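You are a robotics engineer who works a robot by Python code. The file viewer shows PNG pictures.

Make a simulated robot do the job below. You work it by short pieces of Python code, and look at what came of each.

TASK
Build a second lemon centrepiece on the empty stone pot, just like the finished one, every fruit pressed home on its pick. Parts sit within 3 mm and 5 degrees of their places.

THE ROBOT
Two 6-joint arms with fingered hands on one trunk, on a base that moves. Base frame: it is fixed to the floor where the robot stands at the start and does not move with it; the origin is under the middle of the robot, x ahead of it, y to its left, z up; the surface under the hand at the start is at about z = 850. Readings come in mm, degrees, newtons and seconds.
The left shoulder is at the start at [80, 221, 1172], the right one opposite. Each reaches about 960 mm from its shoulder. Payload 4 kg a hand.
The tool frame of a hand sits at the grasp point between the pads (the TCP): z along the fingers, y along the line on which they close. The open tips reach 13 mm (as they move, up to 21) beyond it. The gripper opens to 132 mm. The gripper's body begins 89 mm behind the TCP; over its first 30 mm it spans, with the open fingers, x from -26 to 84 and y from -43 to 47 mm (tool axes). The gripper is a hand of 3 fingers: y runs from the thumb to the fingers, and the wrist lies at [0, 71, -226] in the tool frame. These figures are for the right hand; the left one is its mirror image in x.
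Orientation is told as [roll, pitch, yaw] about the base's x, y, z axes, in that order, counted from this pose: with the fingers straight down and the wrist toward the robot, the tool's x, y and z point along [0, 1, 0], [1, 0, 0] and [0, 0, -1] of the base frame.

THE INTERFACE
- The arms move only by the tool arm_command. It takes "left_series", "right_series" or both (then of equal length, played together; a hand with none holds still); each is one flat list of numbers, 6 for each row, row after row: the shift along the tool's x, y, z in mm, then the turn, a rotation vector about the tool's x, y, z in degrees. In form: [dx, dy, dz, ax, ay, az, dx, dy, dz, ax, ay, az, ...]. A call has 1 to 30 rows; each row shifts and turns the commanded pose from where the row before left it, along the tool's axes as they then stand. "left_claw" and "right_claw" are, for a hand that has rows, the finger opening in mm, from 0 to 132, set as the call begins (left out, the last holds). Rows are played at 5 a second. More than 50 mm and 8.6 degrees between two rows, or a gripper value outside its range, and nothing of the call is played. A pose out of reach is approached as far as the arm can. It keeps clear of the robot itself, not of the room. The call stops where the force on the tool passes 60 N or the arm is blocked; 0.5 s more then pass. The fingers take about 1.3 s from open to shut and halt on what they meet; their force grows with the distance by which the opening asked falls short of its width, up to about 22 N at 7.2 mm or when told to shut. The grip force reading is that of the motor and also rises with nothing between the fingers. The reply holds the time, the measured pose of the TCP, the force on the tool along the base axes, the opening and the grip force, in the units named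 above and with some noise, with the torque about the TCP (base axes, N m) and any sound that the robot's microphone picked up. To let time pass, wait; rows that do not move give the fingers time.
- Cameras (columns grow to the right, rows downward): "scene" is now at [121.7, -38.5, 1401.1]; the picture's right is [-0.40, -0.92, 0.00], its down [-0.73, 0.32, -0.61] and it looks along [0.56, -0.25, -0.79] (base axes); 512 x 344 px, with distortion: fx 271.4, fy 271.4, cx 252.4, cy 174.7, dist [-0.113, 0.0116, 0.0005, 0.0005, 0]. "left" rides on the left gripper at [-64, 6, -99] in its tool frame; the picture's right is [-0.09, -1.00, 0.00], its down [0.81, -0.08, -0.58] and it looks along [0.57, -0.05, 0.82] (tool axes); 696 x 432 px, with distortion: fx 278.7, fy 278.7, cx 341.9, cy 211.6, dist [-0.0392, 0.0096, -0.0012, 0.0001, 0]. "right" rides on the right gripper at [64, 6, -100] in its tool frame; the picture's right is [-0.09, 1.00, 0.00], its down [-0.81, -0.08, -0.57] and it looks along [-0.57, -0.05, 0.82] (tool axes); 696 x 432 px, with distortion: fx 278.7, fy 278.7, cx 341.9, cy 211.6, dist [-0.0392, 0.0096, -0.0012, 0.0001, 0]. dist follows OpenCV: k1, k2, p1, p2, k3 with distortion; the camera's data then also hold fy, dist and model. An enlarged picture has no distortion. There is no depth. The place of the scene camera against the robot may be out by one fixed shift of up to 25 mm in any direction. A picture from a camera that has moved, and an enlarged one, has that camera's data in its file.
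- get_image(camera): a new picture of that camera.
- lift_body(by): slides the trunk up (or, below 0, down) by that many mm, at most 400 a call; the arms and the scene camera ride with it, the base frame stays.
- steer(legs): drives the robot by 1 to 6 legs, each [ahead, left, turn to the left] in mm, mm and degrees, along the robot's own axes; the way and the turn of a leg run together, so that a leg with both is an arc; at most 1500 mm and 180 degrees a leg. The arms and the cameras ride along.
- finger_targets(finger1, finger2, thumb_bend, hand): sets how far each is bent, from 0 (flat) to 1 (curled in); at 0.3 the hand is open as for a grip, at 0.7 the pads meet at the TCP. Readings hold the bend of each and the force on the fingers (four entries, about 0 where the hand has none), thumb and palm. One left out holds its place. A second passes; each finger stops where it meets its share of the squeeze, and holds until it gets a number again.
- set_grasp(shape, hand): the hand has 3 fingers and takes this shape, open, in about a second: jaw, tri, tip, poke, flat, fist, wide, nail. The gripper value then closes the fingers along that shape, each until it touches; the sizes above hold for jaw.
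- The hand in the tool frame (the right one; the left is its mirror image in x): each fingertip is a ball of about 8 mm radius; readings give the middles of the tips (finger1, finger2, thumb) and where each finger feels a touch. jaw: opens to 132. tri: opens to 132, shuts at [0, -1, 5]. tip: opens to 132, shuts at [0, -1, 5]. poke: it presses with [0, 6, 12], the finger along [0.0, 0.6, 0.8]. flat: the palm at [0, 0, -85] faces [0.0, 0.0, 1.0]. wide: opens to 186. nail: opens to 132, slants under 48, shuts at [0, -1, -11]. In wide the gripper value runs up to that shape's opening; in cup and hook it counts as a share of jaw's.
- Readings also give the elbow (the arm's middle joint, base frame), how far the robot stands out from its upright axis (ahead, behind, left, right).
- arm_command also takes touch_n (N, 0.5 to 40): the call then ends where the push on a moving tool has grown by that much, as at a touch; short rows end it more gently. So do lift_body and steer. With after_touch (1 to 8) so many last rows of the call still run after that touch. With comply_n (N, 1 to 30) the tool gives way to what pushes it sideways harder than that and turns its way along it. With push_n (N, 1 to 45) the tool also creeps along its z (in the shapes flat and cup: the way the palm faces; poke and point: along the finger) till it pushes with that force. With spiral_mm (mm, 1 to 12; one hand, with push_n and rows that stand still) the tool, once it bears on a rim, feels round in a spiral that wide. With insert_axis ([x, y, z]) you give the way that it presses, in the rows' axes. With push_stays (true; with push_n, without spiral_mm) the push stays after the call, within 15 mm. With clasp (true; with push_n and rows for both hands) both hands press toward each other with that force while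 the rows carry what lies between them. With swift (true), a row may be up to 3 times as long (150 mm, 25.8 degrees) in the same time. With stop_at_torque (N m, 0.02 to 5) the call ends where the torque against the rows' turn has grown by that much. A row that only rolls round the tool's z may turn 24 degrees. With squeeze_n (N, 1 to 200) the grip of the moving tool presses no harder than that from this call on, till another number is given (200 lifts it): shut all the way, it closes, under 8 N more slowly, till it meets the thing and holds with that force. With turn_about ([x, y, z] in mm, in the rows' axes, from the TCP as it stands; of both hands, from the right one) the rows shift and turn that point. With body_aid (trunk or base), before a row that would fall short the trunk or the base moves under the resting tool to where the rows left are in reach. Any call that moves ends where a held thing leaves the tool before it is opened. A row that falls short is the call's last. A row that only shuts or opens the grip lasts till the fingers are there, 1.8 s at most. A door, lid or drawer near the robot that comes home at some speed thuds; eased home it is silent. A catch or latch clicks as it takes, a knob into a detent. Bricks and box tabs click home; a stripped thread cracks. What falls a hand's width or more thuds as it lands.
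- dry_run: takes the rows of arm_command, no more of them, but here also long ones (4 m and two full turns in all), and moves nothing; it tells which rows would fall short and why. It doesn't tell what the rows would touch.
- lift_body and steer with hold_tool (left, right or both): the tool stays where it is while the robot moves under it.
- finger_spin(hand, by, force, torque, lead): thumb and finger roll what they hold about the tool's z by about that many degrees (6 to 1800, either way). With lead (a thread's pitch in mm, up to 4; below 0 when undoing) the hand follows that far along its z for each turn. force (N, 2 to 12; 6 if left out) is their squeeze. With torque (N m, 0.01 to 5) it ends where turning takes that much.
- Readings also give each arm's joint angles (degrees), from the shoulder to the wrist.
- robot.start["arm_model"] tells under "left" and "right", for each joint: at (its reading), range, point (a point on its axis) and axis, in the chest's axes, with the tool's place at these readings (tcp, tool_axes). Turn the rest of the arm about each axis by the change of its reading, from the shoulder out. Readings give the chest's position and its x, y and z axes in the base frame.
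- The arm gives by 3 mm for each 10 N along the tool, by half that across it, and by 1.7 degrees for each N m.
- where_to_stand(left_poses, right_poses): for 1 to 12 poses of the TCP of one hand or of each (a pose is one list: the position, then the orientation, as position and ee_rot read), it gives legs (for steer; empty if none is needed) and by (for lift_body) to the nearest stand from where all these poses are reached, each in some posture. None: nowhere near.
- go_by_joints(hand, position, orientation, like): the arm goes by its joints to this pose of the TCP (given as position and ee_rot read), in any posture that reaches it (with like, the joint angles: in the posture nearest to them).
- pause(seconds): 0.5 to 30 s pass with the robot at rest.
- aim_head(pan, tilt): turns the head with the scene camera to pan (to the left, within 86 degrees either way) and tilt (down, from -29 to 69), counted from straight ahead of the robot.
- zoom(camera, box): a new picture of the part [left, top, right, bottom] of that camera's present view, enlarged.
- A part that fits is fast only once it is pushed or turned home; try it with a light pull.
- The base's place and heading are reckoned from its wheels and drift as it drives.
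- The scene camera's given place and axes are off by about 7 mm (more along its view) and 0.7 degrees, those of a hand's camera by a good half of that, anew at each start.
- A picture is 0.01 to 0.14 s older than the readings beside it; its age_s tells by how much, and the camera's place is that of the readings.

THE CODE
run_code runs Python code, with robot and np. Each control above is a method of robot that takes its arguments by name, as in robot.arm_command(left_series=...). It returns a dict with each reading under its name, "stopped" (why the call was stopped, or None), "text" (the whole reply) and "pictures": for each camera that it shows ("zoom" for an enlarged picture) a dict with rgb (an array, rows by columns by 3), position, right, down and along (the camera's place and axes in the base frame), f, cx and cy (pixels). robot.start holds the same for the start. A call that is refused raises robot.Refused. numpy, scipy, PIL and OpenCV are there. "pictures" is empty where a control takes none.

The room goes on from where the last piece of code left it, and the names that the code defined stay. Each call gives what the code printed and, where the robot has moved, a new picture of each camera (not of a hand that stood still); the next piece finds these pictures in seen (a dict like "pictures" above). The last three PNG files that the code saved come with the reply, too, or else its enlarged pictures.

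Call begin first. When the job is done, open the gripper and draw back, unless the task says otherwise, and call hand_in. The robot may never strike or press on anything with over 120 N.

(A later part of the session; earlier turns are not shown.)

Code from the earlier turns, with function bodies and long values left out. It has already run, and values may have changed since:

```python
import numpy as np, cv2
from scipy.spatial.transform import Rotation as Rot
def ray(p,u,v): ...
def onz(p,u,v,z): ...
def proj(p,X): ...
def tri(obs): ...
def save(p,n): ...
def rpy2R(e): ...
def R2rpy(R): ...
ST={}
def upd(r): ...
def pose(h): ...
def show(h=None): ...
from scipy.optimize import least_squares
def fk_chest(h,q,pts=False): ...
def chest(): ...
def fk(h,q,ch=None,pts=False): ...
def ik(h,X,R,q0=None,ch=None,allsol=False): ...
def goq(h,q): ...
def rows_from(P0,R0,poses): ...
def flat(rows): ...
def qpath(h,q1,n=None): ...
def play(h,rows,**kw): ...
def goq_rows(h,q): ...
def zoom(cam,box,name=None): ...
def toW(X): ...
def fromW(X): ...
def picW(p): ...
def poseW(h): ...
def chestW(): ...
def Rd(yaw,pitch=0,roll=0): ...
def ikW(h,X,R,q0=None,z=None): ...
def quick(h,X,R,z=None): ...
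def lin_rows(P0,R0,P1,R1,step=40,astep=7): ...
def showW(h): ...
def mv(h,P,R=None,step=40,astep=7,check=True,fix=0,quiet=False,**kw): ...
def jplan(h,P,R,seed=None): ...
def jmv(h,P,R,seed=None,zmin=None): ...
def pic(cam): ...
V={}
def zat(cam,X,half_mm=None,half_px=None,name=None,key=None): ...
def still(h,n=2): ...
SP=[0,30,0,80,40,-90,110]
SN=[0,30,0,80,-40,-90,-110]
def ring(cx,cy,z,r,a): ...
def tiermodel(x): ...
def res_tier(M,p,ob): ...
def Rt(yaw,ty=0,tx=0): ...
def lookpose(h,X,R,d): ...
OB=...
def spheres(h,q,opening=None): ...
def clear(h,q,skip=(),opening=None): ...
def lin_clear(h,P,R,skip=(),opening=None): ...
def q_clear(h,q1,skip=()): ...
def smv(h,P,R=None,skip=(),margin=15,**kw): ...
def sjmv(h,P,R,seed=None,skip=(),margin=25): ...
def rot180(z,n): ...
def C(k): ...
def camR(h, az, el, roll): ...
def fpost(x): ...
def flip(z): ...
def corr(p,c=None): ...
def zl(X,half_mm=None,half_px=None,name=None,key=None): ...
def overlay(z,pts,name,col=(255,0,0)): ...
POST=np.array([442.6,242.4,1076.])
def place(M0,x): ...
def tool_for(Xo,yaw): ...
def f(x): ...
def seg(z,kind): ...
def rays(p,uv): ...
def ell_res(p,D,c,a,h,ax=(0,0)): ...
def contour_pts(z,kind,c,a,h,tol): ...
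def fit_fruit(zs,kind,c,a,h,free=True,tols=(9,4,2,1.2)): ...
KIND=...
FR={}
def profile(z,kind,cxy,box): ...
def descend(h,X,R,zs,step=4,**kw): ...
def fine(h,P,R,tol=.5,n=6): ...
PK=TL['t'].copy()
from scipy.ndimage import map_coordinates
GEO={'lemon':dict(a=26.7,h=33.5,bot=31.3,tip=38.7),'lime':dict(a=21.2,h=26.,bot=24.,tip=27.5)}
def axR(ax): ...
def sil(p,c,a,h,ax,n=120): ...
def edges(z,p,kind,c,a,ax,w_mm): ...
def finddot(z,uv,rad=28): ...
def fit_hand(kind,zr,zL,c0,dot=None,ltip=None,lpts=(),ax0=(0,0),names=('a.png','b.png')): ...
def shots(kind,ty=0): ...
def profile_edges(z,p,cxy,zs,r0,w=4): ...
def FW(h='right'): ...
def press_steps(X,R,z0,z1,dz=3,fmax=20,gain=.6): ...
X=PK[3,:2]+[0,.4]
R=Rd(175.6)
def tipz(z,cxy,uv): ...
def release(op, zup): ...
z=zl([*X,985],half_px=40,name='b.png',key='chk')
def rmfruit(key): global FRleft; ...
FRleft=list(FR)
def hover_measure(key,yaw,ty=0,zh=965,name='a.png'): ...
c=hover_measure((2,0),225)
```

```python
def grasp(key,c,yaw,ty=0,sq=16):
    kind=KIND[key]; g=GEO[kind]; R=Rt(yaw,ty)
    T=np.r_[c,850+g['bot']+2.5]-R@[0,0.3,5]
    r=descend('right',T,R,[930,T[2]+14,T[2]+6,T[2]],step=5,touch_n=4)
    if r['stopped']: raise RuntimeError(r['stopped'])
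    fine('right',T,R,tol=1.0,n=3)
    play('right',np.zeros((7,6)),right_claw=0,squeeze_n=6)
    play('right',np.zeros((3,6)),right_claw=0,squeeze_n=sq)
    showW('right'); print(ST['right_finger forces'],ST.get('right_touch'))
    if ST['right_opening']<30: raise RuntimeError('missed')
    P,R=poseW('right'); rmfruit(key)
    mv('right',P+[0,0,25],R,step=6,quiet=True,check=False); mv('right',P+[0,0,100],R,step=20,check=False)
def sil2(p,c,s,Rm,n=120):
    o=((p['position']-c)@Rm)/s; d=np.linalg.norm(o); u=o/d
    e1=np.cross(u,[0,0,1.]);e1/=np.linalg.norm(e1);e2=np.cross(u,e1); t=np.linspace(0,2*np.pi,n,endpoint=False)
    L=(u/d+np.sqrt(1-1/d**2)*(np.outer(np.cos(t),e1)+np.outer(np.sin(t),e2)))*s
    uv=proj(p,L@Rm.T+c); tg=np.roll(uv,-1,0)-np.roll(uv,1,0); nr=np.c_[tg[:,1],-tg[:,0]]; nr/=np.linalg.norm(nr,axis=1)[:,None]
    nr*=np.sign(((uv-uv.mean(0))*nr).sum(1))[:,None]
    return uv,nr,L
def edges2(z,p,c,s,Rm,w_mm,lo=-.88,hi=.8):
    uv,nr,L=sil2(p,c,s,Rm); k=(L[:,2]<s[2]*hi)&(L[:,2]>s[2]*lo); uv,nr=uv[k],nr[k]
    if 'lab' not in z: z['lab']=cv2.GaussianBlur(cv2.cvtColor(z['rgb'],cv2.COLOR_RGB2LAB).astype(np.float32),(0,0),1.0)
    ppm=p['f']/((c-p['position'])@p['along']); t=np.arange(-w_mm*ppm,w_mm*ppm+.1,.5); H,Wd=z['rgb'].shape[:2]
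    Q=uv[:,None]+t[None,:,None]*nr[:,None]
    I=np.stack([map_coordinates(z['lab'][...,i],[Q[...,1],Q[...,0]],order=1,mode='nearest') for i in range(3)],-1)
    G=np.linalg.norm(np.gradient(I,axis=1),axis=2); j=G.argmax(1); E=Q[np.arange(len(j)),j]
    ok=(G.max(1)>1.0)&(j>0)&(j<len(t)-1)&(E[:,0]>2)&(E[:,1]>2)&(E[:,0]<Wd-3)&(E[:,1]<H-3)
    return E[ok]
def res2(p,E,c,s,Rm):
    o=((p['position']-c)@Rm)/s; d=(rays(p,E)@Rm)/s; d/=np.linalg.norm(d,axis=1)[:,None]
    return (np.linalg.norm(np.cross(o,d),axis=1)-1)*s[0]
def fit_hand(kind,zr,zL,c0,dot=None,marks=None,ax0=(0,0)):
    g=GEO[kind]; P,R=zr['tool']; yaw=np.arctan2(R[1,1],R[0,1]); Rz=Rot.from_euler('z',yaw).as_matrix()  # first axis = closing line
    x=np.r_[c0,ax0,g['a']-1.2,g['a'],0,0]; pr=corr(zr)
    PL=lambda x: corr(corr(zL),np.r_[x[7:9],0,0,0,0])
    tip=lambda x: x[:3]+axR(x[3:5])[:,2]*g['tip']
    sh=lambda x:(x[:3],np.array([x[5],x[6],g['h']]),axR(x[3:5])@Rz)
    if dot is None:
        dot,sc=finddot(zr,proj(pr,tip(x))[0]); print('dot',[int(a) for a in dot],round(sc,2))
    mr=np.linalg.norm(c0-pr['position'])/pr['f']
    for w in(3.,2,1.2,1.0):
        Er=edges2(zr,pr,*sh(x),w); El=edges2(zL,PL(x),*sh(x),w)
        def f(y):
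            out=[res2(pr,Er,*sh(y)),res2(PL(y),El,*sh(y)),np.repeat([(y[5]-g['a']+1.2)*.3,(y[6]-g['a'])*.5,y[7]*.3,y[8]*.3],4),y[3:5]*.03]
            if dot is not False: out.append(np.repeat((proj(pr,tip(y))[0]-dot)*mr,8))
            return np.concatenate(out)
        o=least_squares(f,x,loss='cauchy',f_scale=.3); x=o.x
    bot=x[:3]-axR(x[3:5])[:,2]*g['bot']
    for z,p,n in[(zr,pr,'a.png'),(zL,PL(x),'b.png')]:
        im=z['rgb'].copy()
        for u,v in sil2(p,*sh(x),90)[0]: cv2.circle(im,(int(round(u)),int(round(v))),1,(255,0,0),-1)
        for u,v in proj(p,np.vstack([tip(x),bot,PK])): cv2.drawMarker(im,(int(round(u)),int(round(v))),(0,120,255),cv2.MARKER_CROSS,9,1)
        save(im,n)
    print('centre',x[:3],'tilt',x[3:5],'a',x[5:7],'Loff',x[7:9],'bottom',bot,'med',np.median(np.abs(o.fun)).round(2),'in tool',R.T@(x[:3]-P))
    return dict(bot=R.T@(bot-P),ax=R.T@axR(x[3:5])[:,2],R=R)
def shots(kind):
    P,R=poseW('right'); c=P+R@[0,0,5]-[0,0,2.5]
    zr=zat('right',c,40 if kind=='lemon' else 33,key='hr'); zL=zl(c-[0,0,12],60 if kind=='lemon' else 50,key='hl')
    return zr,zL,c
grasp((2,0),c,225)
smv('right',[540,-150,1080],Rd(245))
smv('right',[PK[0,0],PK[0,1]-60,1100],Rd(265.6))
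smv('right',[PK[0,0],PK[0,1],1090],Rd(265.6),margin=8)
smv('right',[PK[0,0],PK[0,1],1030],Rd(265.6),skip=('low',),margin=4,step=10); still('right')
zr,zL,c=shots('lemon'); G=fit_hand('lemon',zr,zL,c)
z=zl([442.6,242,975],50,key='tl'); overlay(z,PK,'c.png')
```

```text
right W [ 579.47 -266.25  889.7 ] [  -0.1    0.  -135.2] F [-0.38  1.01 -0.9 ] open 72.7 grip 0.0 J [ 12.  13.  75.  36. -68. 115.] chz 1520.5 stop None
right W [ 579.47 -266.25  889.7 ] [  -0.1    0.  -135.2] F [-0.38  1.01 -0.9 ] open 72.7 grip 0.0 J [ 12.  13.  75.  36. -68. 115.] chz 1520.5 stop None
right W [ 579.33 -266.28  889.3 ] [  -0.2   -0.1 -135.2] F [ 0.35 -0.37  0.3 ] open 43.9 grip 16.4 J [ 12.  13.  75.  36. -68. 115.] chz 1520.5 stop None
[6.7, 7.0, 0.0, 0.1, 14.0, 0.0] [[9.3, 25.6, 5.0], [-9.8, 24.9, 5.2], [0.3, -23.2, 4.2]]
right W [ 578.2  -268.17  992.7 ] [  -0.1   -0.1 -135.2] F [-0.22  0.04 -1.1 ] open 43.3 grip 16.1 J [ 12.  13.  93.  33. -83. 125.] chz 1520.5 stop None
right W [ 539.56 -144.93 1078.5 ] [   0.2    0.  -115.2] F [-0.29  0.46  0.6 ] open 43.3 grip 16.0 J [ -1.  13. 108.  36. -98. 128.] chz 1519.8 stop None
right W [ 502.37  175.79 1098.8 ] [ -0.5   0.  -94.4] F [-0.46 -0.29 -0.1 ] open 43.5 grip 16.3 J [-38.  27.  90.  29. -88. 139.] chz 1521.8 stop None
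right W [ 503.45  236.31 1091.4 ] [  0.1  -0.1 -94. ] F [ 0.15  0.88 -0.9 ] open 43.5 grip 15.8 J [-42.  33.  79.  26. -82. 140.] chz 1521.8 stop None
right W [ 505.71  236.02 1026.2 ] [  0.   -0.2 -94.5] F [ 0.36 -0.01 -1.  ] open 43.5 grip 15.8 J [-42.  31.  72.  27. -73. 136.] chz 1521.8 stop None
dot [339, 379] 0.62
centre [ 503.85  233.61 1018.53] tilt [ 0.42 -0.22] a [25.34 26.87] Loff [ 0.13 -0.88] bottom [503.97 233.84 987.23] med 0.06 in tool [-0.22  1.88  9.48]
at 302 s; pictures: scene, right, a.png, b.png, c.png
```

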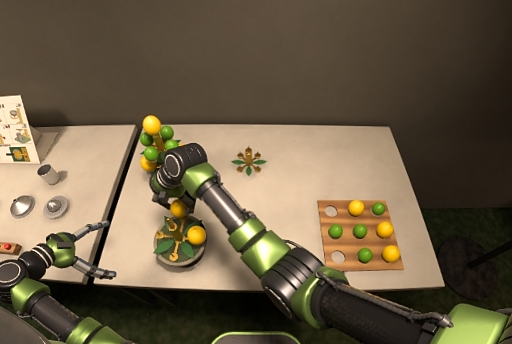

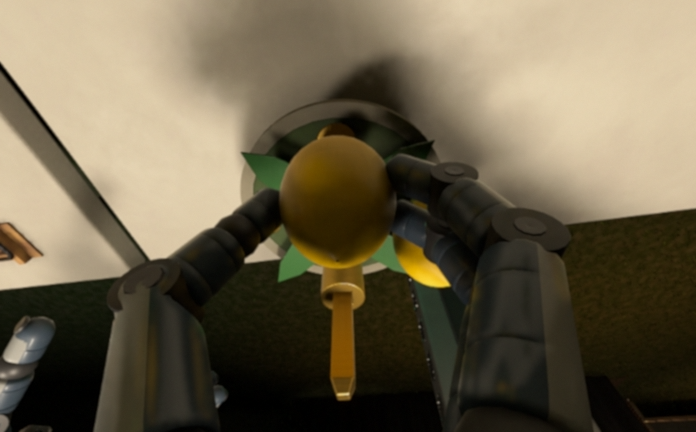

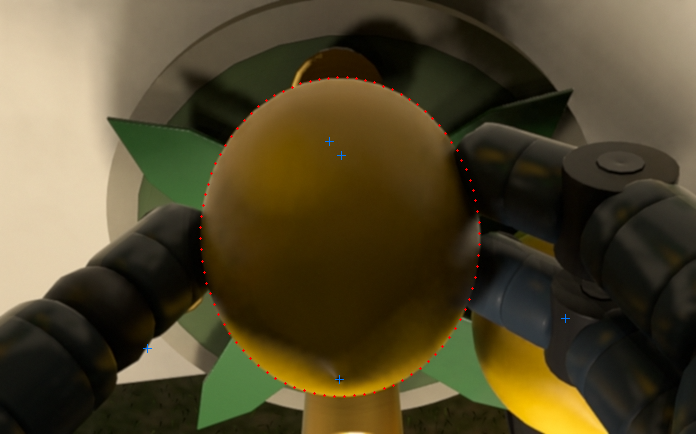

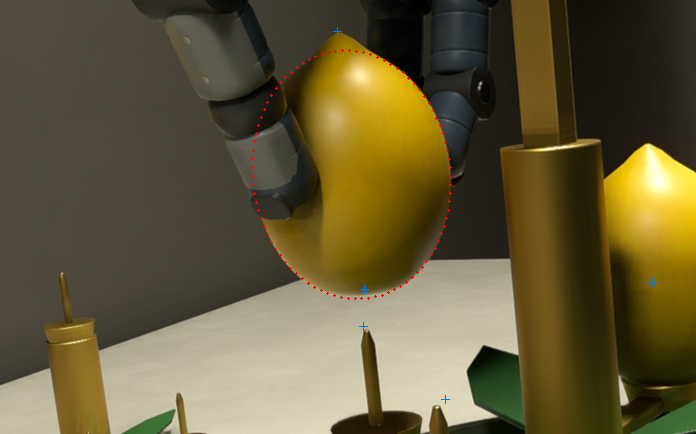

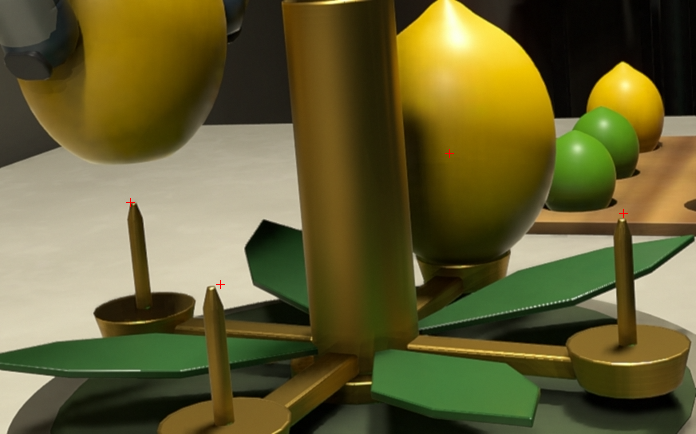

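```python
TX=np.array([442.56,241.81,941.2,0,0,-4.41])
def fit_tier_left(z,tips,M0=M0,TX0=TX):
    def f(x):
        M=place(M0,np.r_[x[:2],TX0[2],0,0,x[2]]); p=corr(corr(z),np.r_[x[3:5],0,0,0,0])
        return np.r_[np.concatenate([proj(p,M['t'][k])[0]-uv for k,uv in tips.items()])/1.5,(x[:2]-TX0[:2])/.5,x[3:5]/.6]
    o=least_squares(f,np.r_[TX0[:2],TX0[5],0,0]); x=o.x; print('tier',x,o.fun)
    return place(M0,np.r_[x[:2],TX0[2],0,0,x[2]])['t']
PK=fit_tier_left(V['tl'],{0:(135,203),1:(212,287),2:(622,218)}); print(PK)
def align(G,X,zb):
    # tool pose with the fruit's axis upright and its base at X, height zb
    a=G['R']@G['ax']; v=np.cross(a,[0,0,1.]); R=Rot.from_rotvec(v).as_matrix()@G['R']
    return np.r_[X[:2],zb]-R@G['bot'],R
def seat(G,X,ztip,zdisc,fmax=14):
    P,R=align(G,X,ztip+4); fine('right',P,R,tol=.7,n=4)
    Pe,_=align(G,X,zdisc); print('expected seat z',Pe[2])
    # into the bore, guarded
    for i in range(12):
        P0,R0=poseW('right')
        if P0[2]<Pe[2]+5: break
        dz=min(4,P0[2]-Pe[2]-3); e=np.r_[(P[:2]-P0[:2])*.4,-dz]; rv=Rot.from_matrix(R0.T@R).as_rotvec(degrees=True)*.4
        r=play('right',[np.r_[R0.T@e,rv]/2]*2+[np.zeros(6)]*2); F=FW(); print('  ',poseW('right')[0],F)
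        if r['stopped'] or F[2]>5: raise RuntimeError('early contact')
    press_steps(P,R,0,Pe[2]-7,dz=2,fmax=fmax,gain=.2)
seat(G,PK[0],977.6,949.4)
z=zl([*PK[0,:2],985],48,key='chk'); overlay(z,[[*PK[0,:2],1020],*PK],'b.png')
```

```text
tier [442.43 241.89  -6.22   0.19   0.66] [-0.07 -0.09 -0.03 -0.27 -0.07 -0.2  -0.25  0.16  0.31  1.1 ]
[[503.26 235.26 977.54]
 [449.06 302.72 977.54]
 [381.6  248.52 977.54]
 [435.8  181.06 977.54]]
right W [ 503.35  237.37 1021.8 ] [ -0.1  -0.9 -94.7] F [-0.4   0.29 -0.9 ] open 43.5 grip 16.0 J [-43.  31.  70.  27. -72. 136.] chz 1521.8 stop None
expected seat z 990.1576845306514
   [ 503.24  237.21 1019.7 ] [-0.07 -0.17 -0.91]
   [ 502.76  238.42 1016.5 ] [-0.12  0.25 -1.24]
   [ 503.55  236.61 1010.8 ] [-0.06 -0.12 -0.94]
   [ 503.3   237.29 1006.6 ] [ 0.55  0.34 -0.82]
   [ 501.68  237.1  1003.4 ] [1.48 0.26 0.08]
   [503.68 237.13 999.4 ] [ 0.77 -0.37 -0.7 ]
   [503.82 238.02 994.5 ] [ 0.41 -0.05 -0.95]
[504.21 236.5  993.2 ] [0.89 0.66 0.08] [ 0.07 -0.01 -0.01] 43.8 [8.1, 7.3, 0.0, 0.0, 15.2, 0.1]  
[503.91 237.46 990.2 ] [ 0.87 -0.18 -0.45] [ 0.01 -0.01 -0.01] 43.8 [8.1, 7.5, 0.0, 0.1, 15.1, 0.0]  
[504.03 236.26 988.8 ] [ 0.95 -0.29 -0.23] [ 0.01 -0.01 -0.01] 43.8 [8.1, 7.7, 0.0, 0.1, 15.0, 0.1]  
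[504.35 236.52 988.5 ] [ 2.02 -0.4   2.78] [ 0.04 -0.    0.  ] 43.7 [8.7, 7.9, 0.1, 0.1, 15.5, 0.0]  
[504.62 238.43 988.2 ] [ 1.85 -1.12  5.4 ] [0.03 0.03 0.05] 43.7 [9.0, 8.4, 0.0, 0.0, 15.6, 0.0]  
[504.74 238.59 987.9 ] [ 1.39 -1.81  8.56] [-0.04  0.04  0.03] 43.8 [9.2, 9.0, 0.0, 0.0, 16.3, 0.0]  
[503.78 238.3  986.9 ] [ 1.72 -2.07 12.17] [-0.01  0.03  0.08] 44.4 [9.9, 9.5, 0.0, 0.0, 16.9, 0.1]  
[503.76 238.44 986.6 ] [ 2.33 -2.08 15.52] [-0.02 -0.01  0.11] 44.6 [10.3, 9.7, 0.0, 0.0, 17.9, 0.0]
at 317 s; pictures: scene, right, b.png
```

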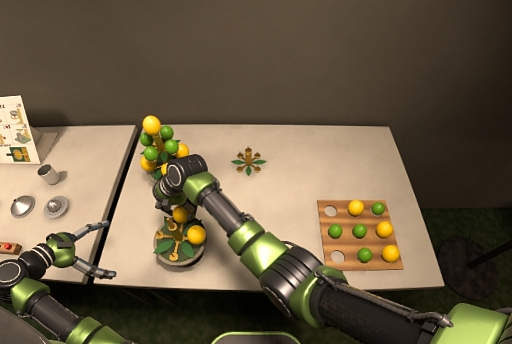

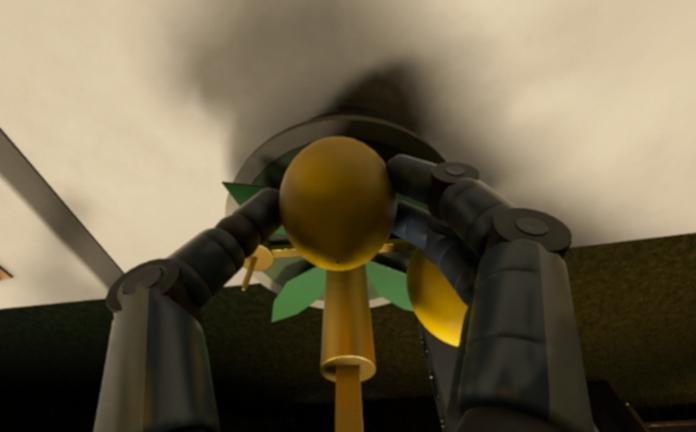

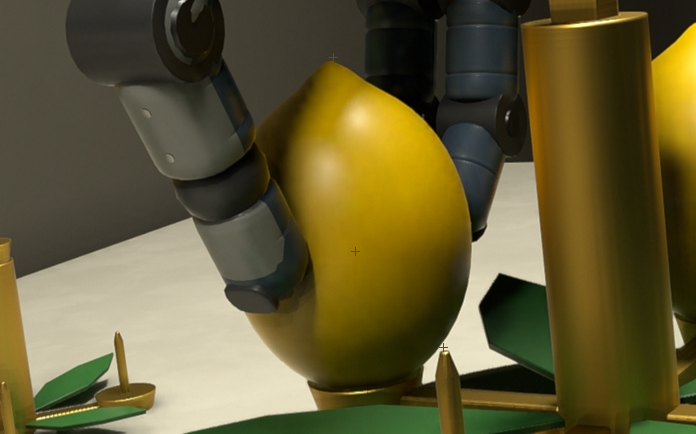

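```python
release(66,1100)
OB['placed'].append((PK[0,0],PK[0,1],27,850,1021))
z=zl([442.6,242,990],62,key='chk'); overlay(z,[[*PK[0,:2],1020],[*PK[3,:2],1020],*PK],'c.png')
smv('right',[505,150,1120],Rd(262),margin=10)
smv('right',[570,-330,1050],Rt(225,12))
c=hover_measure((2,1),225,12)
```

```text
unloaded [504.83 237.53 987.8 ] [1.97 1.04 2.62]
right W [ 504.95  239.05 1100.1 ] [ -0.2  -0.7 -94.4] F [-0.65  0.47 -0.2 ] open 65.2 grip 0.0 J [-43.  34.  79.  26. -83. 141.] chz 1520.3 stop None
right W [ 505.48  148.93 1118.8 ] [ -0.1  -0.1 -98. ] F [-0.34 -0.13  0.3 ] open 65.3 grip 0.1 J [-35.  26.  95.  28. -91. 142.] chz 1520.3 stop None
right W [ 569.72 -332.59 1050.9 ] [  12.1    0.1 -134.9] F [-0.67  0.61 -0.7 ] open 65.3 grip 0.1 J [ 18.  10. 106.  30. -86. 118.] chz 1521.0 stop None
right W [ 576.86 -347.42  965.7 ] [  12.     0.  -135.4] F [0.37 0.35 0.6 ] open 72.8 grip 0.1 J [ 19.   9.  92.  32. -74. 110.] chz 1521.0 stop None
fruit at [ 579.67 -350.06   26.58] resid 0.02 n 120 prev [ 579.71 -350.59  879.33]
at 333 s; pictures: scene, right, c.png, a.png
```

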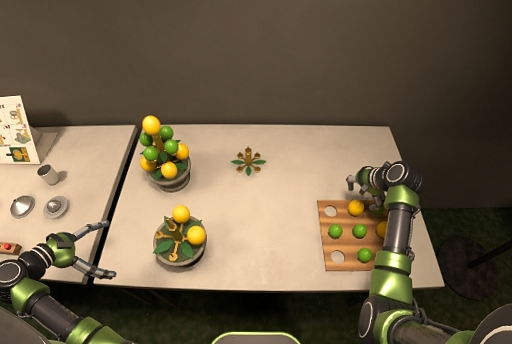

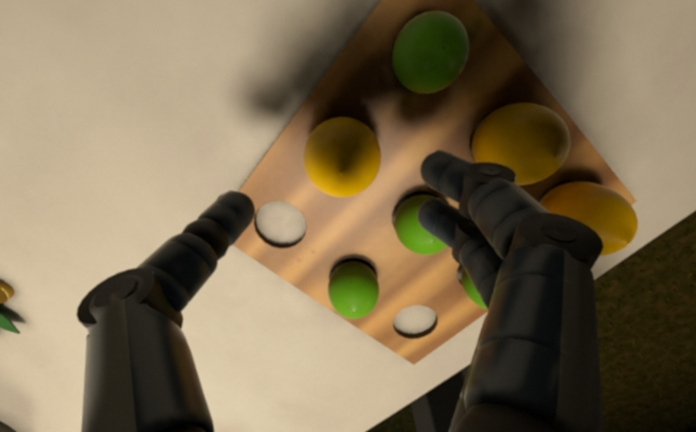

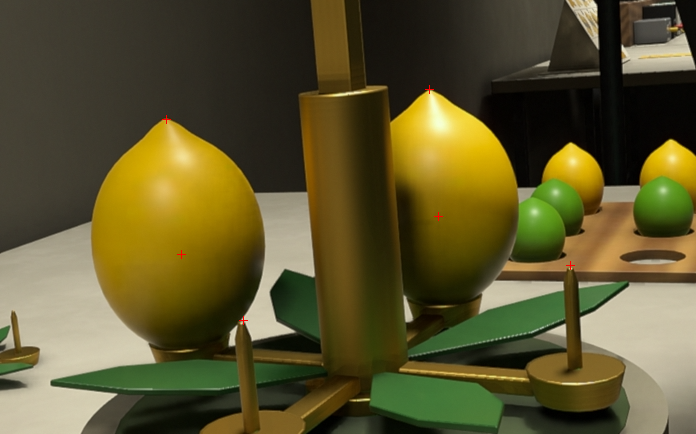

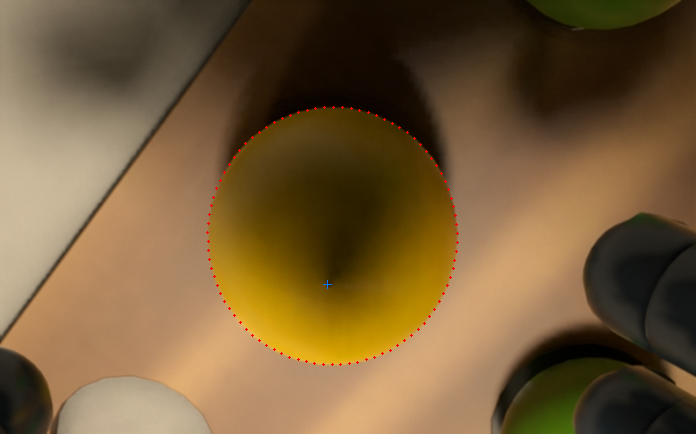

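```python
R=Rt(263.8,12); print(clear('right',ikW('right',[*PK[2,:2],986],R,SP)[0],skip=('low','pot'),opening=66))
grasp((2,1),c,225,12)
smv('right',[480,-150,1080],Rt(245,12))
smv('right',[PK[2,0]-10,PK[2,1]-100,1110],R)
smv('right',[PK[2,0]-2,PK[2,1],1100],R,margin=8)
smv('right',[PK[2,0]-1,PK[2,1],1032],R,skip=('low',),margin=4,step=10); still('right')
zr,zL,c=shots('lemon'); G=fit_hand('lemon',zr,zL,c)
z=zl([442.6,242,975],50,key='tl'); overlay(z,PK,'c.png')
```

```text
(2.7, 'post', 'cam')
right W [ 579.15 -349.21  887.  ] [  12.3    0.2 -135. ] F [1.11 0.68 0.3 ] open 72.8 grip 0.0 J [ 20.  10.  78.  35. -64. 102.] chz 1521.0 stop None
right W [ 579.63 -349.56  888.4 ] [  11.8   -0.1 -135. ] F [ 0.93  0.43 -0.2 ] open 72.8 grip 0.0 J [ 19.  10.  78.  35. -64. 102.] chz 1521.0 stop None
right W [ 579.63 -349.56  888.1 ] [  11.8   -0.1 -135. ] F [-0.32 -0.26 -0.9 ] open 45.0 grip 15.7 J [ 19.  10.  78.  35. -64. 102.] chz 1521.0 stop None
[6.3, 7.0, 0.0, 0.0, 13.3, 0.0] [[8.4, 23.4, 4.8], [-9.9, 26.0, 6.7], [-0.2, -23.9, 5.6]]
right W [ 580.8  -349.66  988.7 ] [  11.8   -0.1 -135. ] F [ 0.07  0.44 -1.1 ] open 44.2 grip 16.4 J [ 20.  10.  94.  32. -78. 112.] chz 1521.0 stop None
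right W [ 482.64 -148.93 1079.6 ] [  11.8   -0.1 -115.3] F [ 0.73 -0.53 -0.4 ] open 44.4 grip 16.0 J [ -4.  -2. 125.  29. -92. 124.] chz 1520.0 stop None
right W [ 368.9   143.84 1110.4 ] [ 12.2  -0.2 -96.2] F [ 0.08 -0.06 -1.5 ] open 44.4 grip 15.6 J [-52.   7. 121.  12. -88. 147.] chz 1520.0 stop None
right W [ 375.39  251.11 1096.1 ] [ 12.1   0.  -95.8] F [ 0.74 -0.17 -1.1 ] open 44.3 grip 16.4 J [-59.  18. 102.   8. -80. 152.] chz 1519.9 stop None
right W [ 381.87  248.63 1035.6 ] [ 12.   -0.1 -96.2] F [ 0.92  0.07 -0.4 ] open 44.3 grip 15.6 J [-58.  16.  95.   8. -70. 150.] chz 1519.9 stop None
dot [329, 362] 0.22
centre [ 381.7   247.32 1028.92] tilt [-0.46 -3.43] a [25.33 26.53] Loff [-1.94 -0.58] bottom [383.58 247.07 997.68] med 0.06 in tool [-1.56  1.26  6.81]
at 354 s; pictures: scene, right, a.png, b.png, c.png
```

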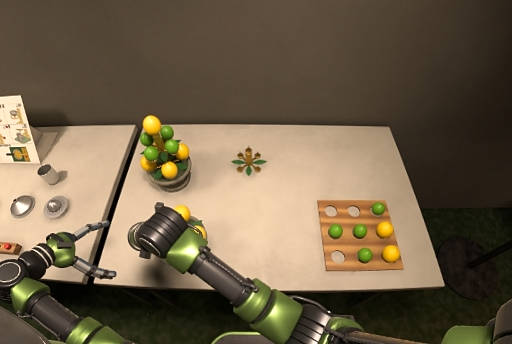

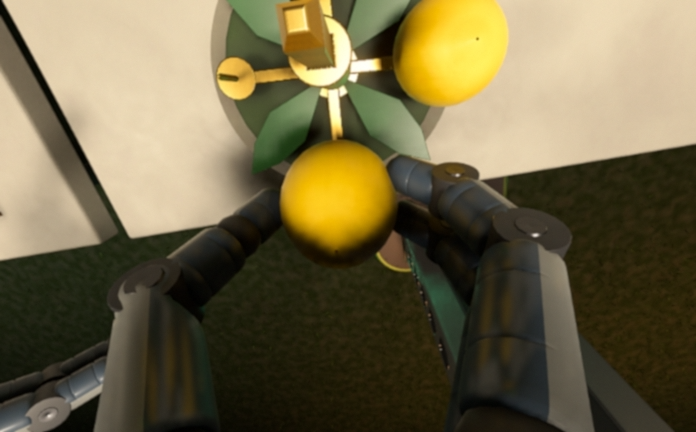

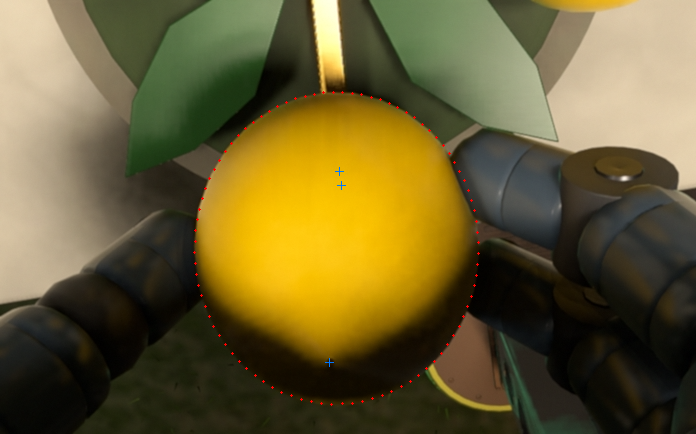

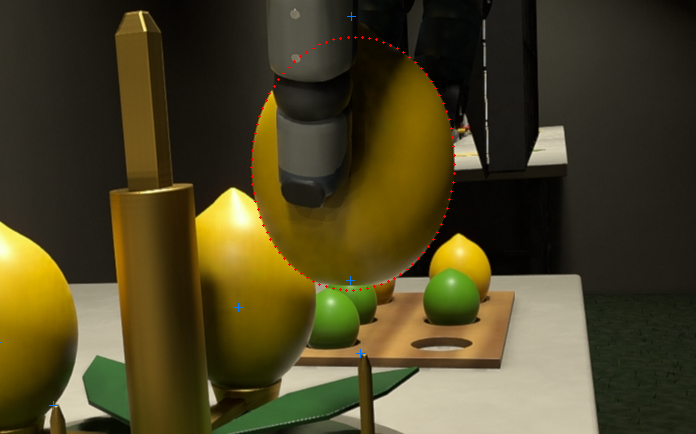

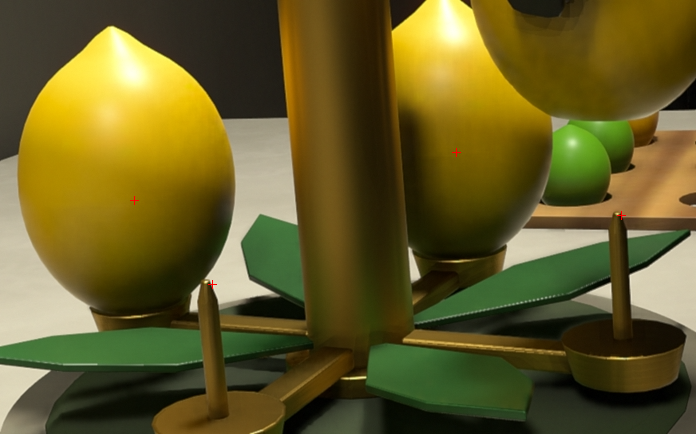

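```python
PK=fit_tier_left(V['tl'],{1:(207,281),2:(617,213)}); print(PK)
P,R=poseW('right')
z=zl([420,245,1105],70,key='cam'); overlay(z,[P+R@[64,6,-100],P+R@[84,6,-89],P+R@[44,6,-89],POST],'a.png')
```

```text
tier [442.79 241.74  -6.6   -0.31  -0.39] [-0.11  0.22  0.38  0.09  0.47 -0.13 -0.52 -0.65]
[[503.58 234.72 977.54]
 [449.82 302.53 977.54]
 [382.01 248.77 977.54]
 [435.77 180.96 977.54]]
at 354 s; pictures: a.png
```

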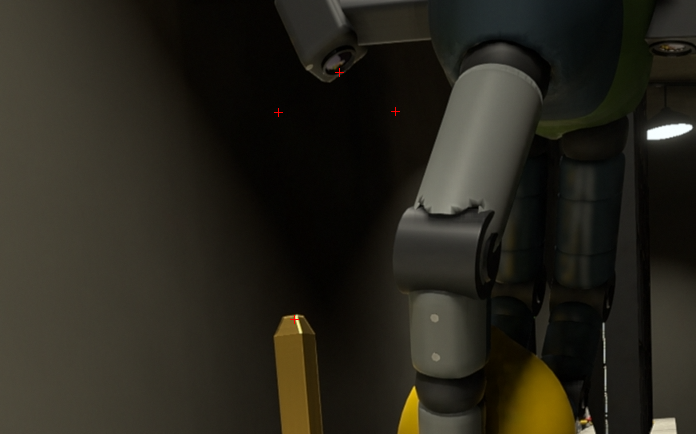

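```python
G['bot']=G['bot']+G['R'].T@[0.3,0,0]
P,R=align(G,PK[2],990); print(P,R2rpy(R)); mv('right',P,R,step=3,astep=1.5)
seat(G,PK[2],977.6,949.4)
z=zl([*PK[2,:2],985],48,key='chk'); overlay(z,[[*PK[2,:2],1020],*PK],'b.png')
```

```text
[ 382.37  249.96 1028.28] [  8.54  -0.01 -96.2 ]
right W [ 383.21  249.63 1028.2 ] [  8.7   0.5 -96.3] F [ 0.09  0.8  -1.3 ] open 44.3 grip 16.1 J [-57.  16.  94.  12. -70. 150.] chz 1519.9 stop None
right W [ 382.43  250.94 1021.9 ] [  8.5   0.1 -96.3] F [ 0.99  0.52 -1.5 ] open 44.3 grip 15.8 J [-57.  16.  93.  12. -69. 150.] chz 1519.9 stop None
expected seat z 987.6821402342667
   [ 382.58  248.24 1017.  ] [-0.35  0.51 -0.93]
   [ 382.33  251.13 1012.3 ] [ 0.25 -0.32 -1.13]
   [ 381.92  250.57 1009.2 ] [-0.6   0.61 -0.72]
   [ 381.1   250.79 1003.4 ] [ 0.05 -0.11 -1.08]
   [ 381.35  250.12 1000.3 ] [-0.96 -0.1  -0.69]
   [384.1  249.48 996.7 ] [-1.79  0.57 -0.09]
   [382.01 250.01 992.  ] [-2.17  0.26  0.38]
[382.85 249.64 990.9 ] [-3.37 -0.03  1.8 ] [0.   0.07 0.  ] 43.5 [6.5, 8.7, 0.1, 0.0, 14.4, 0.0]  
[382.6  250.32 990.8 ] [-3.99 -0.34  1.81] [-0.04  0.05 -0.01] 43.5 [6.6, 8.9, 0.0, 0.1, 14.2, 0.0]  
[381.86 249.13 987.7 ] [-2.89  0.77  2.2 ] [0.02 0.03 0.03] 43.5 [6.4, 7.9, 0.1, 0.0, 15.3, 0.1]  
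[381.68 249.38 987.4 ] [-3.81 -0.01  4.5 ] [ 0.08  0.02 -0.02] 44.0 [7.3, 8.7, 0.0, 0.1, 15.6, 0.0]  
[382.07 250.09 987.  ] [-4.24  0.32  7.59] [ 0.1   0.02 -0.03] 44.0 [7.5, 9.1, 0.1, 0.0, 16.7, 0.0]  
[382.1  250.31 986.8 ] [-3.93 -0.53 10.99] [ 0.05 -0.03 -0.01] 43.9 [7.9, 9.5, 0.0, 0.1, 16.9, 0.0]  
[382.2  250.61 986.5 ] [-4.08 -1.1  13.78] [-0.    0.03 -0.02] 44.4 [8.2, 9.9, 0.0, 0.0, 17.4, 0.0]  
[383.32 249.43 984.6 ] [-5.27 -0.88 18.09] [-0.02  0.03 -0.02] 44.8 [9.3, 10.2, 0.0, 0.0, 19.5, 0.0]
at 370 s; pictures: scene, right, b.png
```

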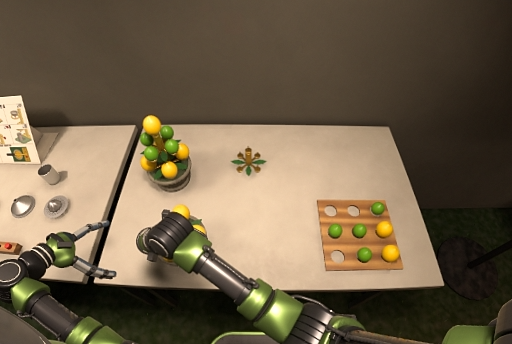

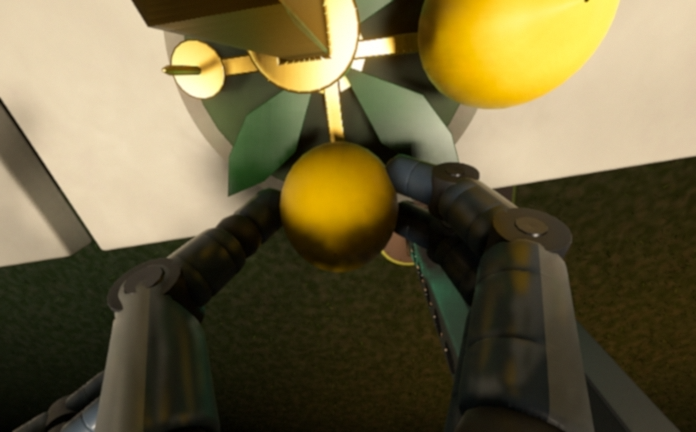

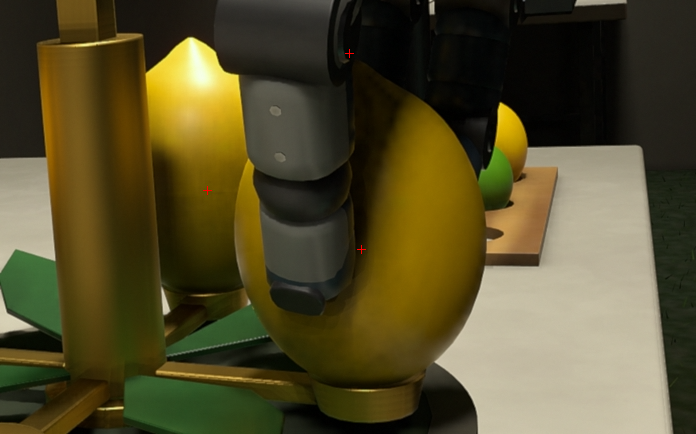

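```python
P0,R0=poseW('right'); play('right',[np.r_[R0.T@[-1.2,0,2],0,0,0],np.zeros(6),np.zeros(6)])
release(64,1105)
OB['placed'].append((PK[2,0],PK[2,1],27,850,1021))
z=zl([442.6,242,990],62,key='chk'); overlay(z,[[*PK[k,:2],1020] for k in(0,2,3)]+list(PK),'c.png')
smv('right',[380,140,1130],Rt(260,10),margin=10)
smv('right',[520,-250,1100],Rt(230,5))
print([ikW('right',[408.6,-432.5,z],Rt(yaw,8),SN) for z in(888,990) for yaw in(120,135)])
print([ikW('right',[*PK[1,:2],z],Rt(yaw,8),SN) for z in(984,1100) for yaw in(180,190)])
sjmv('right',[450,-380,1050],Rt(125,8),SN)
c=hover_measure((0,2),125,8)
```

```text
unloaded [382.01 250.01 987.  ] [-4.08  0.78  3.43]
right W [ 383.13  248.33 1107.4 ] [  8.6  -0.2 -96.3] F [ 0.03 -0.64  0.3 ] open 63.3 grip 0.0 J [-57.  20. 102.  11. -83. 152.] chz 1520.6 stop None
right W [ 380.96  144.1  1128.3 ] [ 10.1  -0.2 -99.8] F [ 0.06  0.08 -0.3 ] open 63.7 grip 0.0 J [-50.  10. 120.  12. -91. 150.] chz 1520.6 stop None
right W [ 517.75 -250.83 1099.2 ] [   4.8    0.4 -129.9] F [-0.58  0.05  0.7 ] open 63.7 grip 0.0 J [ 11.   8. 118.  33. -99. 130.] chz 1520.1 stop None
[[array([  23.08,   -4.14,    0.  ,   94.99,  -31.53,  -63.97, -138.99])], [array([  25.14,   -6.56,    0.  ,   97.44,  -22.42,  -56.2 , -156.54])], [array([  23.08,   -3.29,    0.  ,  111.18,  -28.63,  -78.75, -147.98])], [array([  25.13,   -5.7 ,    0.  ,  113.65,  -19.45,  -72.17, -163.3 ])]]
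[[array([ -61.3 ,   45.03,    0.  ,   38.69,  -39.96,  -72.62, -113.25])], [array([ -61.08,   41.09,    0.  ,   45.93,  -37.27,  -68.81, -123.85])], [array([ -61.28,   43.83,    0.  ,   60.33,  -37.81,  -88.59, -126.23])], [array([ -61.06,   41.25,    0.  ,   65.05,  -34.55,  -84.47, -135.45])]]
right W [ 448.76 -382.53 1051.2 ] [  7.8   0.1 125.3] F [-0.31 -0.76  0.7 ] open 63.7 grip 0.2 J [  14.    1.  117.  -30.  -89. -150.] chz 1520.1 stop None
right W [ 411.33 -433.71  963.3 ] [  8.1  -0.1 125.2] F [-0.41 -0.57 -0.6 ] open 72.7 grip 0.1 J [  24.   -5.  108.  -26.  -72. -151.] chz 1520.1 stop None
fruit at [ 408.24 -432.9    26.67] resid 0.02 n 120 prev [ 408.65 -432.32  881.5 ]
at 397 s; pictures: scene, right, c.png, a.png
```

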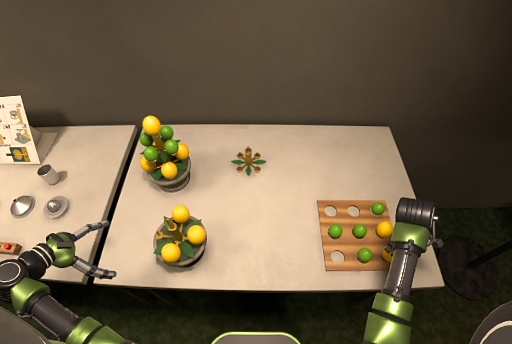

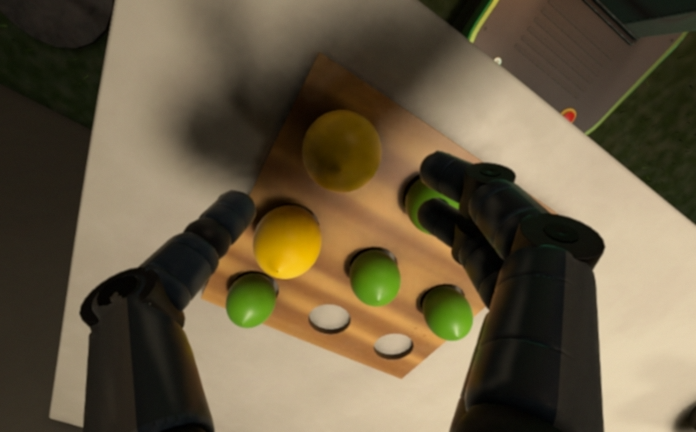

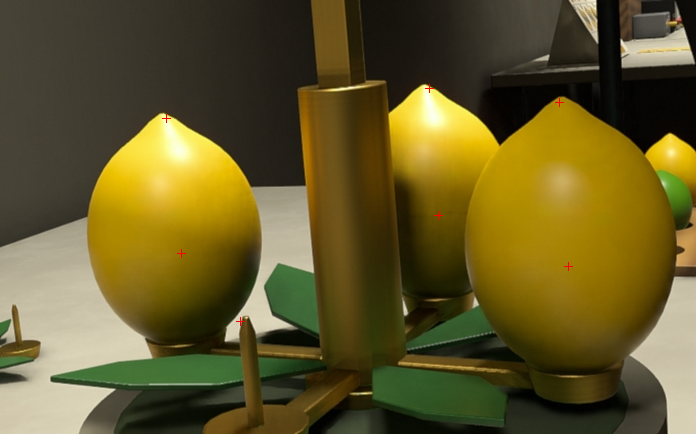

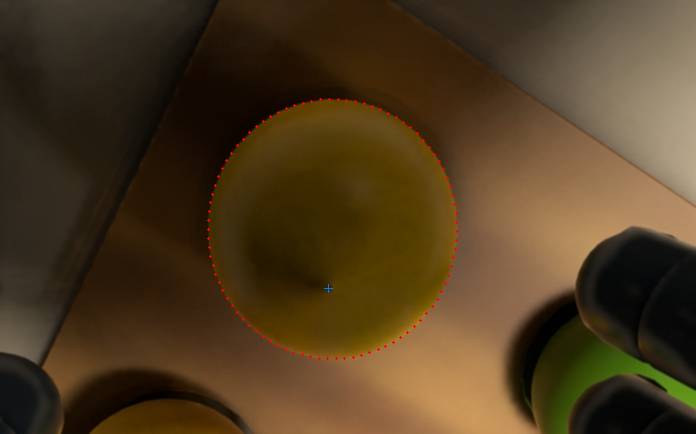

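```python
grasp((0,2),c,125,8)
R=Rt(182,8)
smv('right',[450,-200,1080],Rt(140,8))
smv('right',[450,100,1150],Rt(170,8))
smv('right',[PK[1,0],PK[1,1]+3,1150],R,margin=10)
smv('right',[PK[1,0],PK[1,1]+1,1034],R,skip=('low',),margin=4,step=10); still('right')
zr,zL,c=shots('lemon'); G=fit_hand('lemon',zr,zL,c)
z=zl([442.6,242,975],50,key='tl'); overlay(z,PK,'c.png')
```

```text
right W [ 409.44 -430.35  890.1 ] [  8.1   0.3 124.6] F [-0.05  0.78  0.4 ] open 72.7 grip 0.1 J [  23.   -5.   97.  -29.  -62. -144.] chz 1520.1 stop None
right W [ 409.42 -432.93  889.1 ] [  8.1   0.2 125.1] F [ 0.26  0.18 -1.1 ] open 72.7 grip 0.1 J [  24.   -5.   97.  -29.  -61. -145.] chz 1520.1 stop None
right W [ 409.4  -432.79  889.  ] [  8.1   0.1 125.1] F [-0.02  0.14  0.2 ] open 44.4 grip 15.9 J [  24.   -5.   97.  -29.  -61. -145.] chz 1520.1 stop None
[7.3, 6.5, 0.1, 0.0, 14.2, 0.0] [[11.2, 24.6, 5.6], [-10.5, 25.3, 7.6], [1.2, -23.6, 3.0]]
right W [ 409.29 -430.74  989.3 ] [  7.9  -0.1 125.2] F [ 0.43  0.43 -0.2 ] open 43.9 grip 16.1 J [  24.   -4.  113.  -26.  -76. -153.] chz 1520.1 stop None
right W [ 450.14 -199.61 1081.1 ] [  8.2  -0.1 139.8] F [-0.52  0.13 -0.3 ] open 43.8 grip 16.2 J [ -15.    1.  123.  -36. -101. -143.] chz 1520.1 stop None
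right W [ 451.12  100.66 1147.3 ] [  7.9  -0.2 170.1] F [-0.22  0.04 -1.1 ] open 43.3 grip 16.0 J [ -49.   23.  106.  -39. -106. -142.] chz 1519.5 stop None
right W [ 452.87  305.69 1151.  ] [   8.2   -0.1 -178.1] F [-0.1  0.2 -0.2] open 43.3 grip 15.9 J [ -61.   45.   66.  -38.  -93. -132.] chz 1521.3 stop None
right W [ 448.05  300.42 1034.9 ] [   8.1   -0.1 -178.1] F [-1.01  0.48 -0.6 ] open 43.3 grip 16.0 J [ -62.   42.   54.  -38.  -80. -122.] chz 1521.3 stop None
dot [327, 358] 0.89
centre [ 447.92  300.89 1025.36] tilt [-0.69 -1.01] a [25.32 26.61] Loff [ 0.31 -1.17] bottom [448.48 300.51 994.06] med 0.05 in tool [-1.79  0.1   9.18]
at 420 s; pictures: scene, right, a.png, b.png, c.png
```

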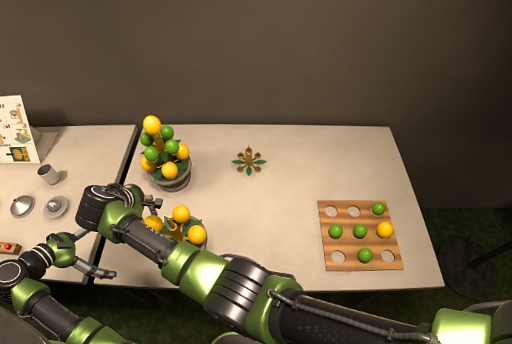

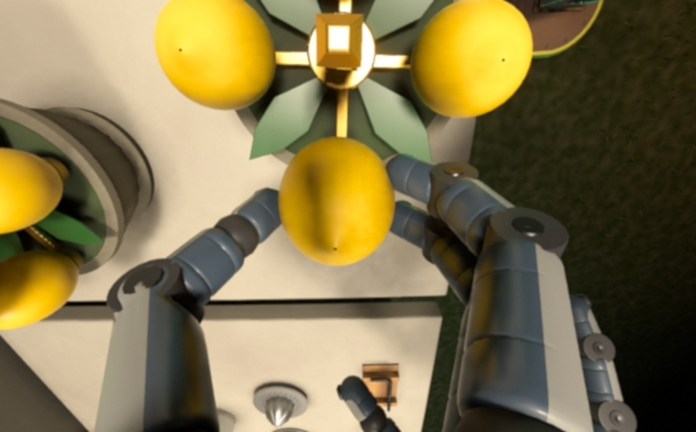

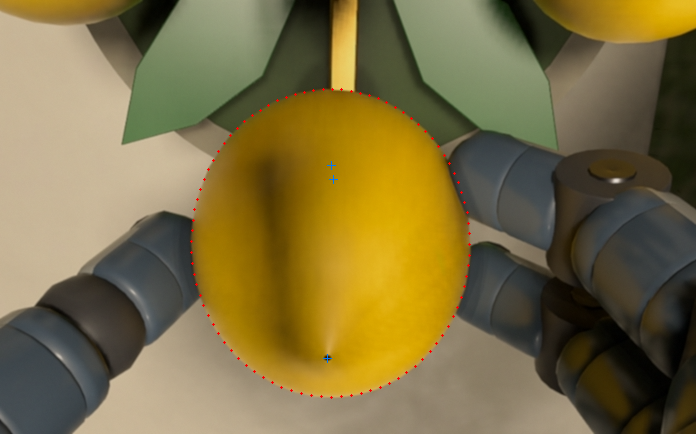

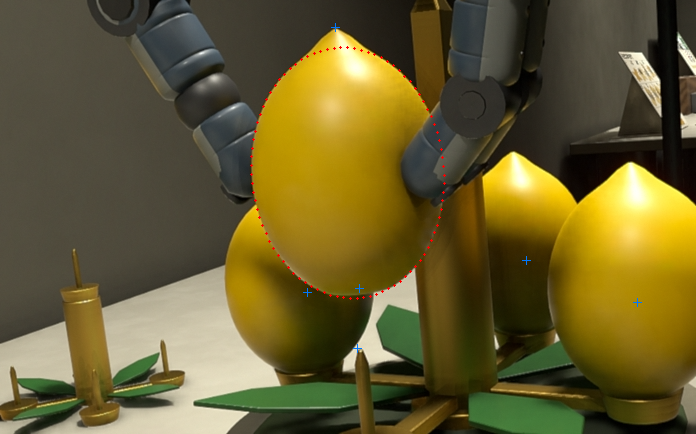

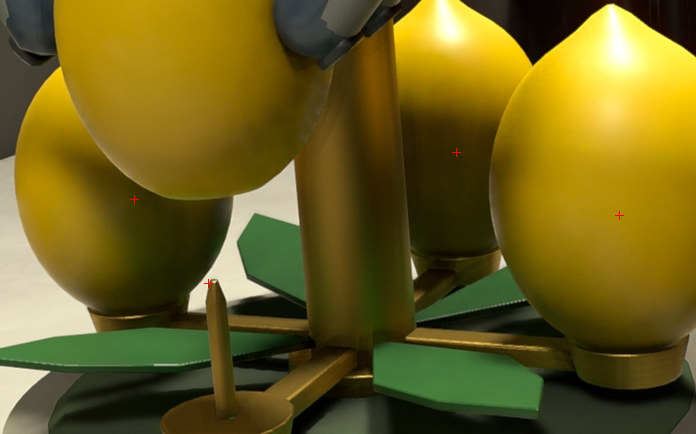

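```python
PK=fit_tier_left(V['tl'],{1:(215,279)}); print(PK)
X=np.array([448.9,302.7])
P,R=align(G,X,988); print(P,R2rpy(R)); mv('right',P,R,step=3,astep=1.5)
seat(G,X,977.6,949.4)
z=zl([*X,985],48,key='chk'); overlay(z,[[*X,1020],*PK],'b.png')
```

```text
tier [442.55 241.66  -5.55   0.04  -0.7 ] [-0.03  0.55 -0.03 -0.3   0.07 -1.16]
[[503.45 235.74 977.54]
 [448.46 302.56 977.54]
 [381.64 247.58 977.54]
 [436.63 180.75 977.54]]
[ 449.19  302.11 1028.63] [   7.37   -1.09 -178.09]
right W [ 449.48  301.36 1026.7 ] [   7.3   -0.7 -178.1] F [ 0.39  0.71 -1.  ] open 43.3 grip 16.1 J [ -61.   42.   53.  -37.  -79. -121.] chz 1521.3 stop None
right W [ 448.83  301.83 1020.9 ] [   7.4   -1.1 -177.8] F [-0.48 -1.01 -1.3 ] open 43.3 grip 16.0 J [ -61.   42.   52.  -37.  -79. -121.] chz 1521.3 stop None
expected seat z 990.0332984466191
   [ 448.71  300.31 1016.3 ] [ 0.17  0.1  -0.73]
   [ 448.29  302.1  1014.5 ] [ 0.33  0.05 -0.69]
   [ 448.51  303.42 1010.8 ] [-0.21  1.25 -0.14]
   [ 449.98  302.73 1006.7 ] [-0.24  2.35  0.16]
   [ 448.42  301.26 1003.3 ] [-0.09  3.02  0.28]
   [447.01 303.4  999.9 ] [-0.14  2.78  0.97]
   [449.1  302.37 996.9 ] [-0.92  3.03  2.94]
   [450.89 303.3  993.4 ] [-1.1   3.59  4.6 ]
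[450.22 303.91 991.2 ] [-0.86  4.14  3.12] [ 0.02  0.02 -0.01] 44.1 [8.0, 8.3, 0.0, 0.0, 15.5, 0.0]  
[449.74 302.4  989.2 ] [-0.01  5.23  4.27] [ 0.03  0.01 -0.04] 44.6 [7.9, 8.1, 0.0, 0.0, 15.9, 0.1]  
[448.98 303.57 987.9 ] [-0.79  5.62  5.88] [-0.01  0.05 -0.01] 44.6 [8.5, 8.7, 0.0, 0.1, 15.7, 0.0]  
[449.24 303.76 987.5 ] [-1.2   5.06  8.03] [ 0.03  0.1  -0.05] 44.5 [8.4, 9.3, 0.0, 0.0, 15.8, 0.0]  
[449.74 305.12 988.1 ] [-1.66  4.69 10.72] [ 0.02  0.07 -0.05] 44.6 [8.8, 10.0, 0.0, 0.0, 15.9, 0.1]  
[449.46 305.08 987.6 ] [-1.1   4.77 15.99] [0.   0.07 0.  ] 45.0 [9.1, 10.6, 0.1, 0.0, 17.3, 0.0]
at 436 s; pictures: scene, right, b.png
```

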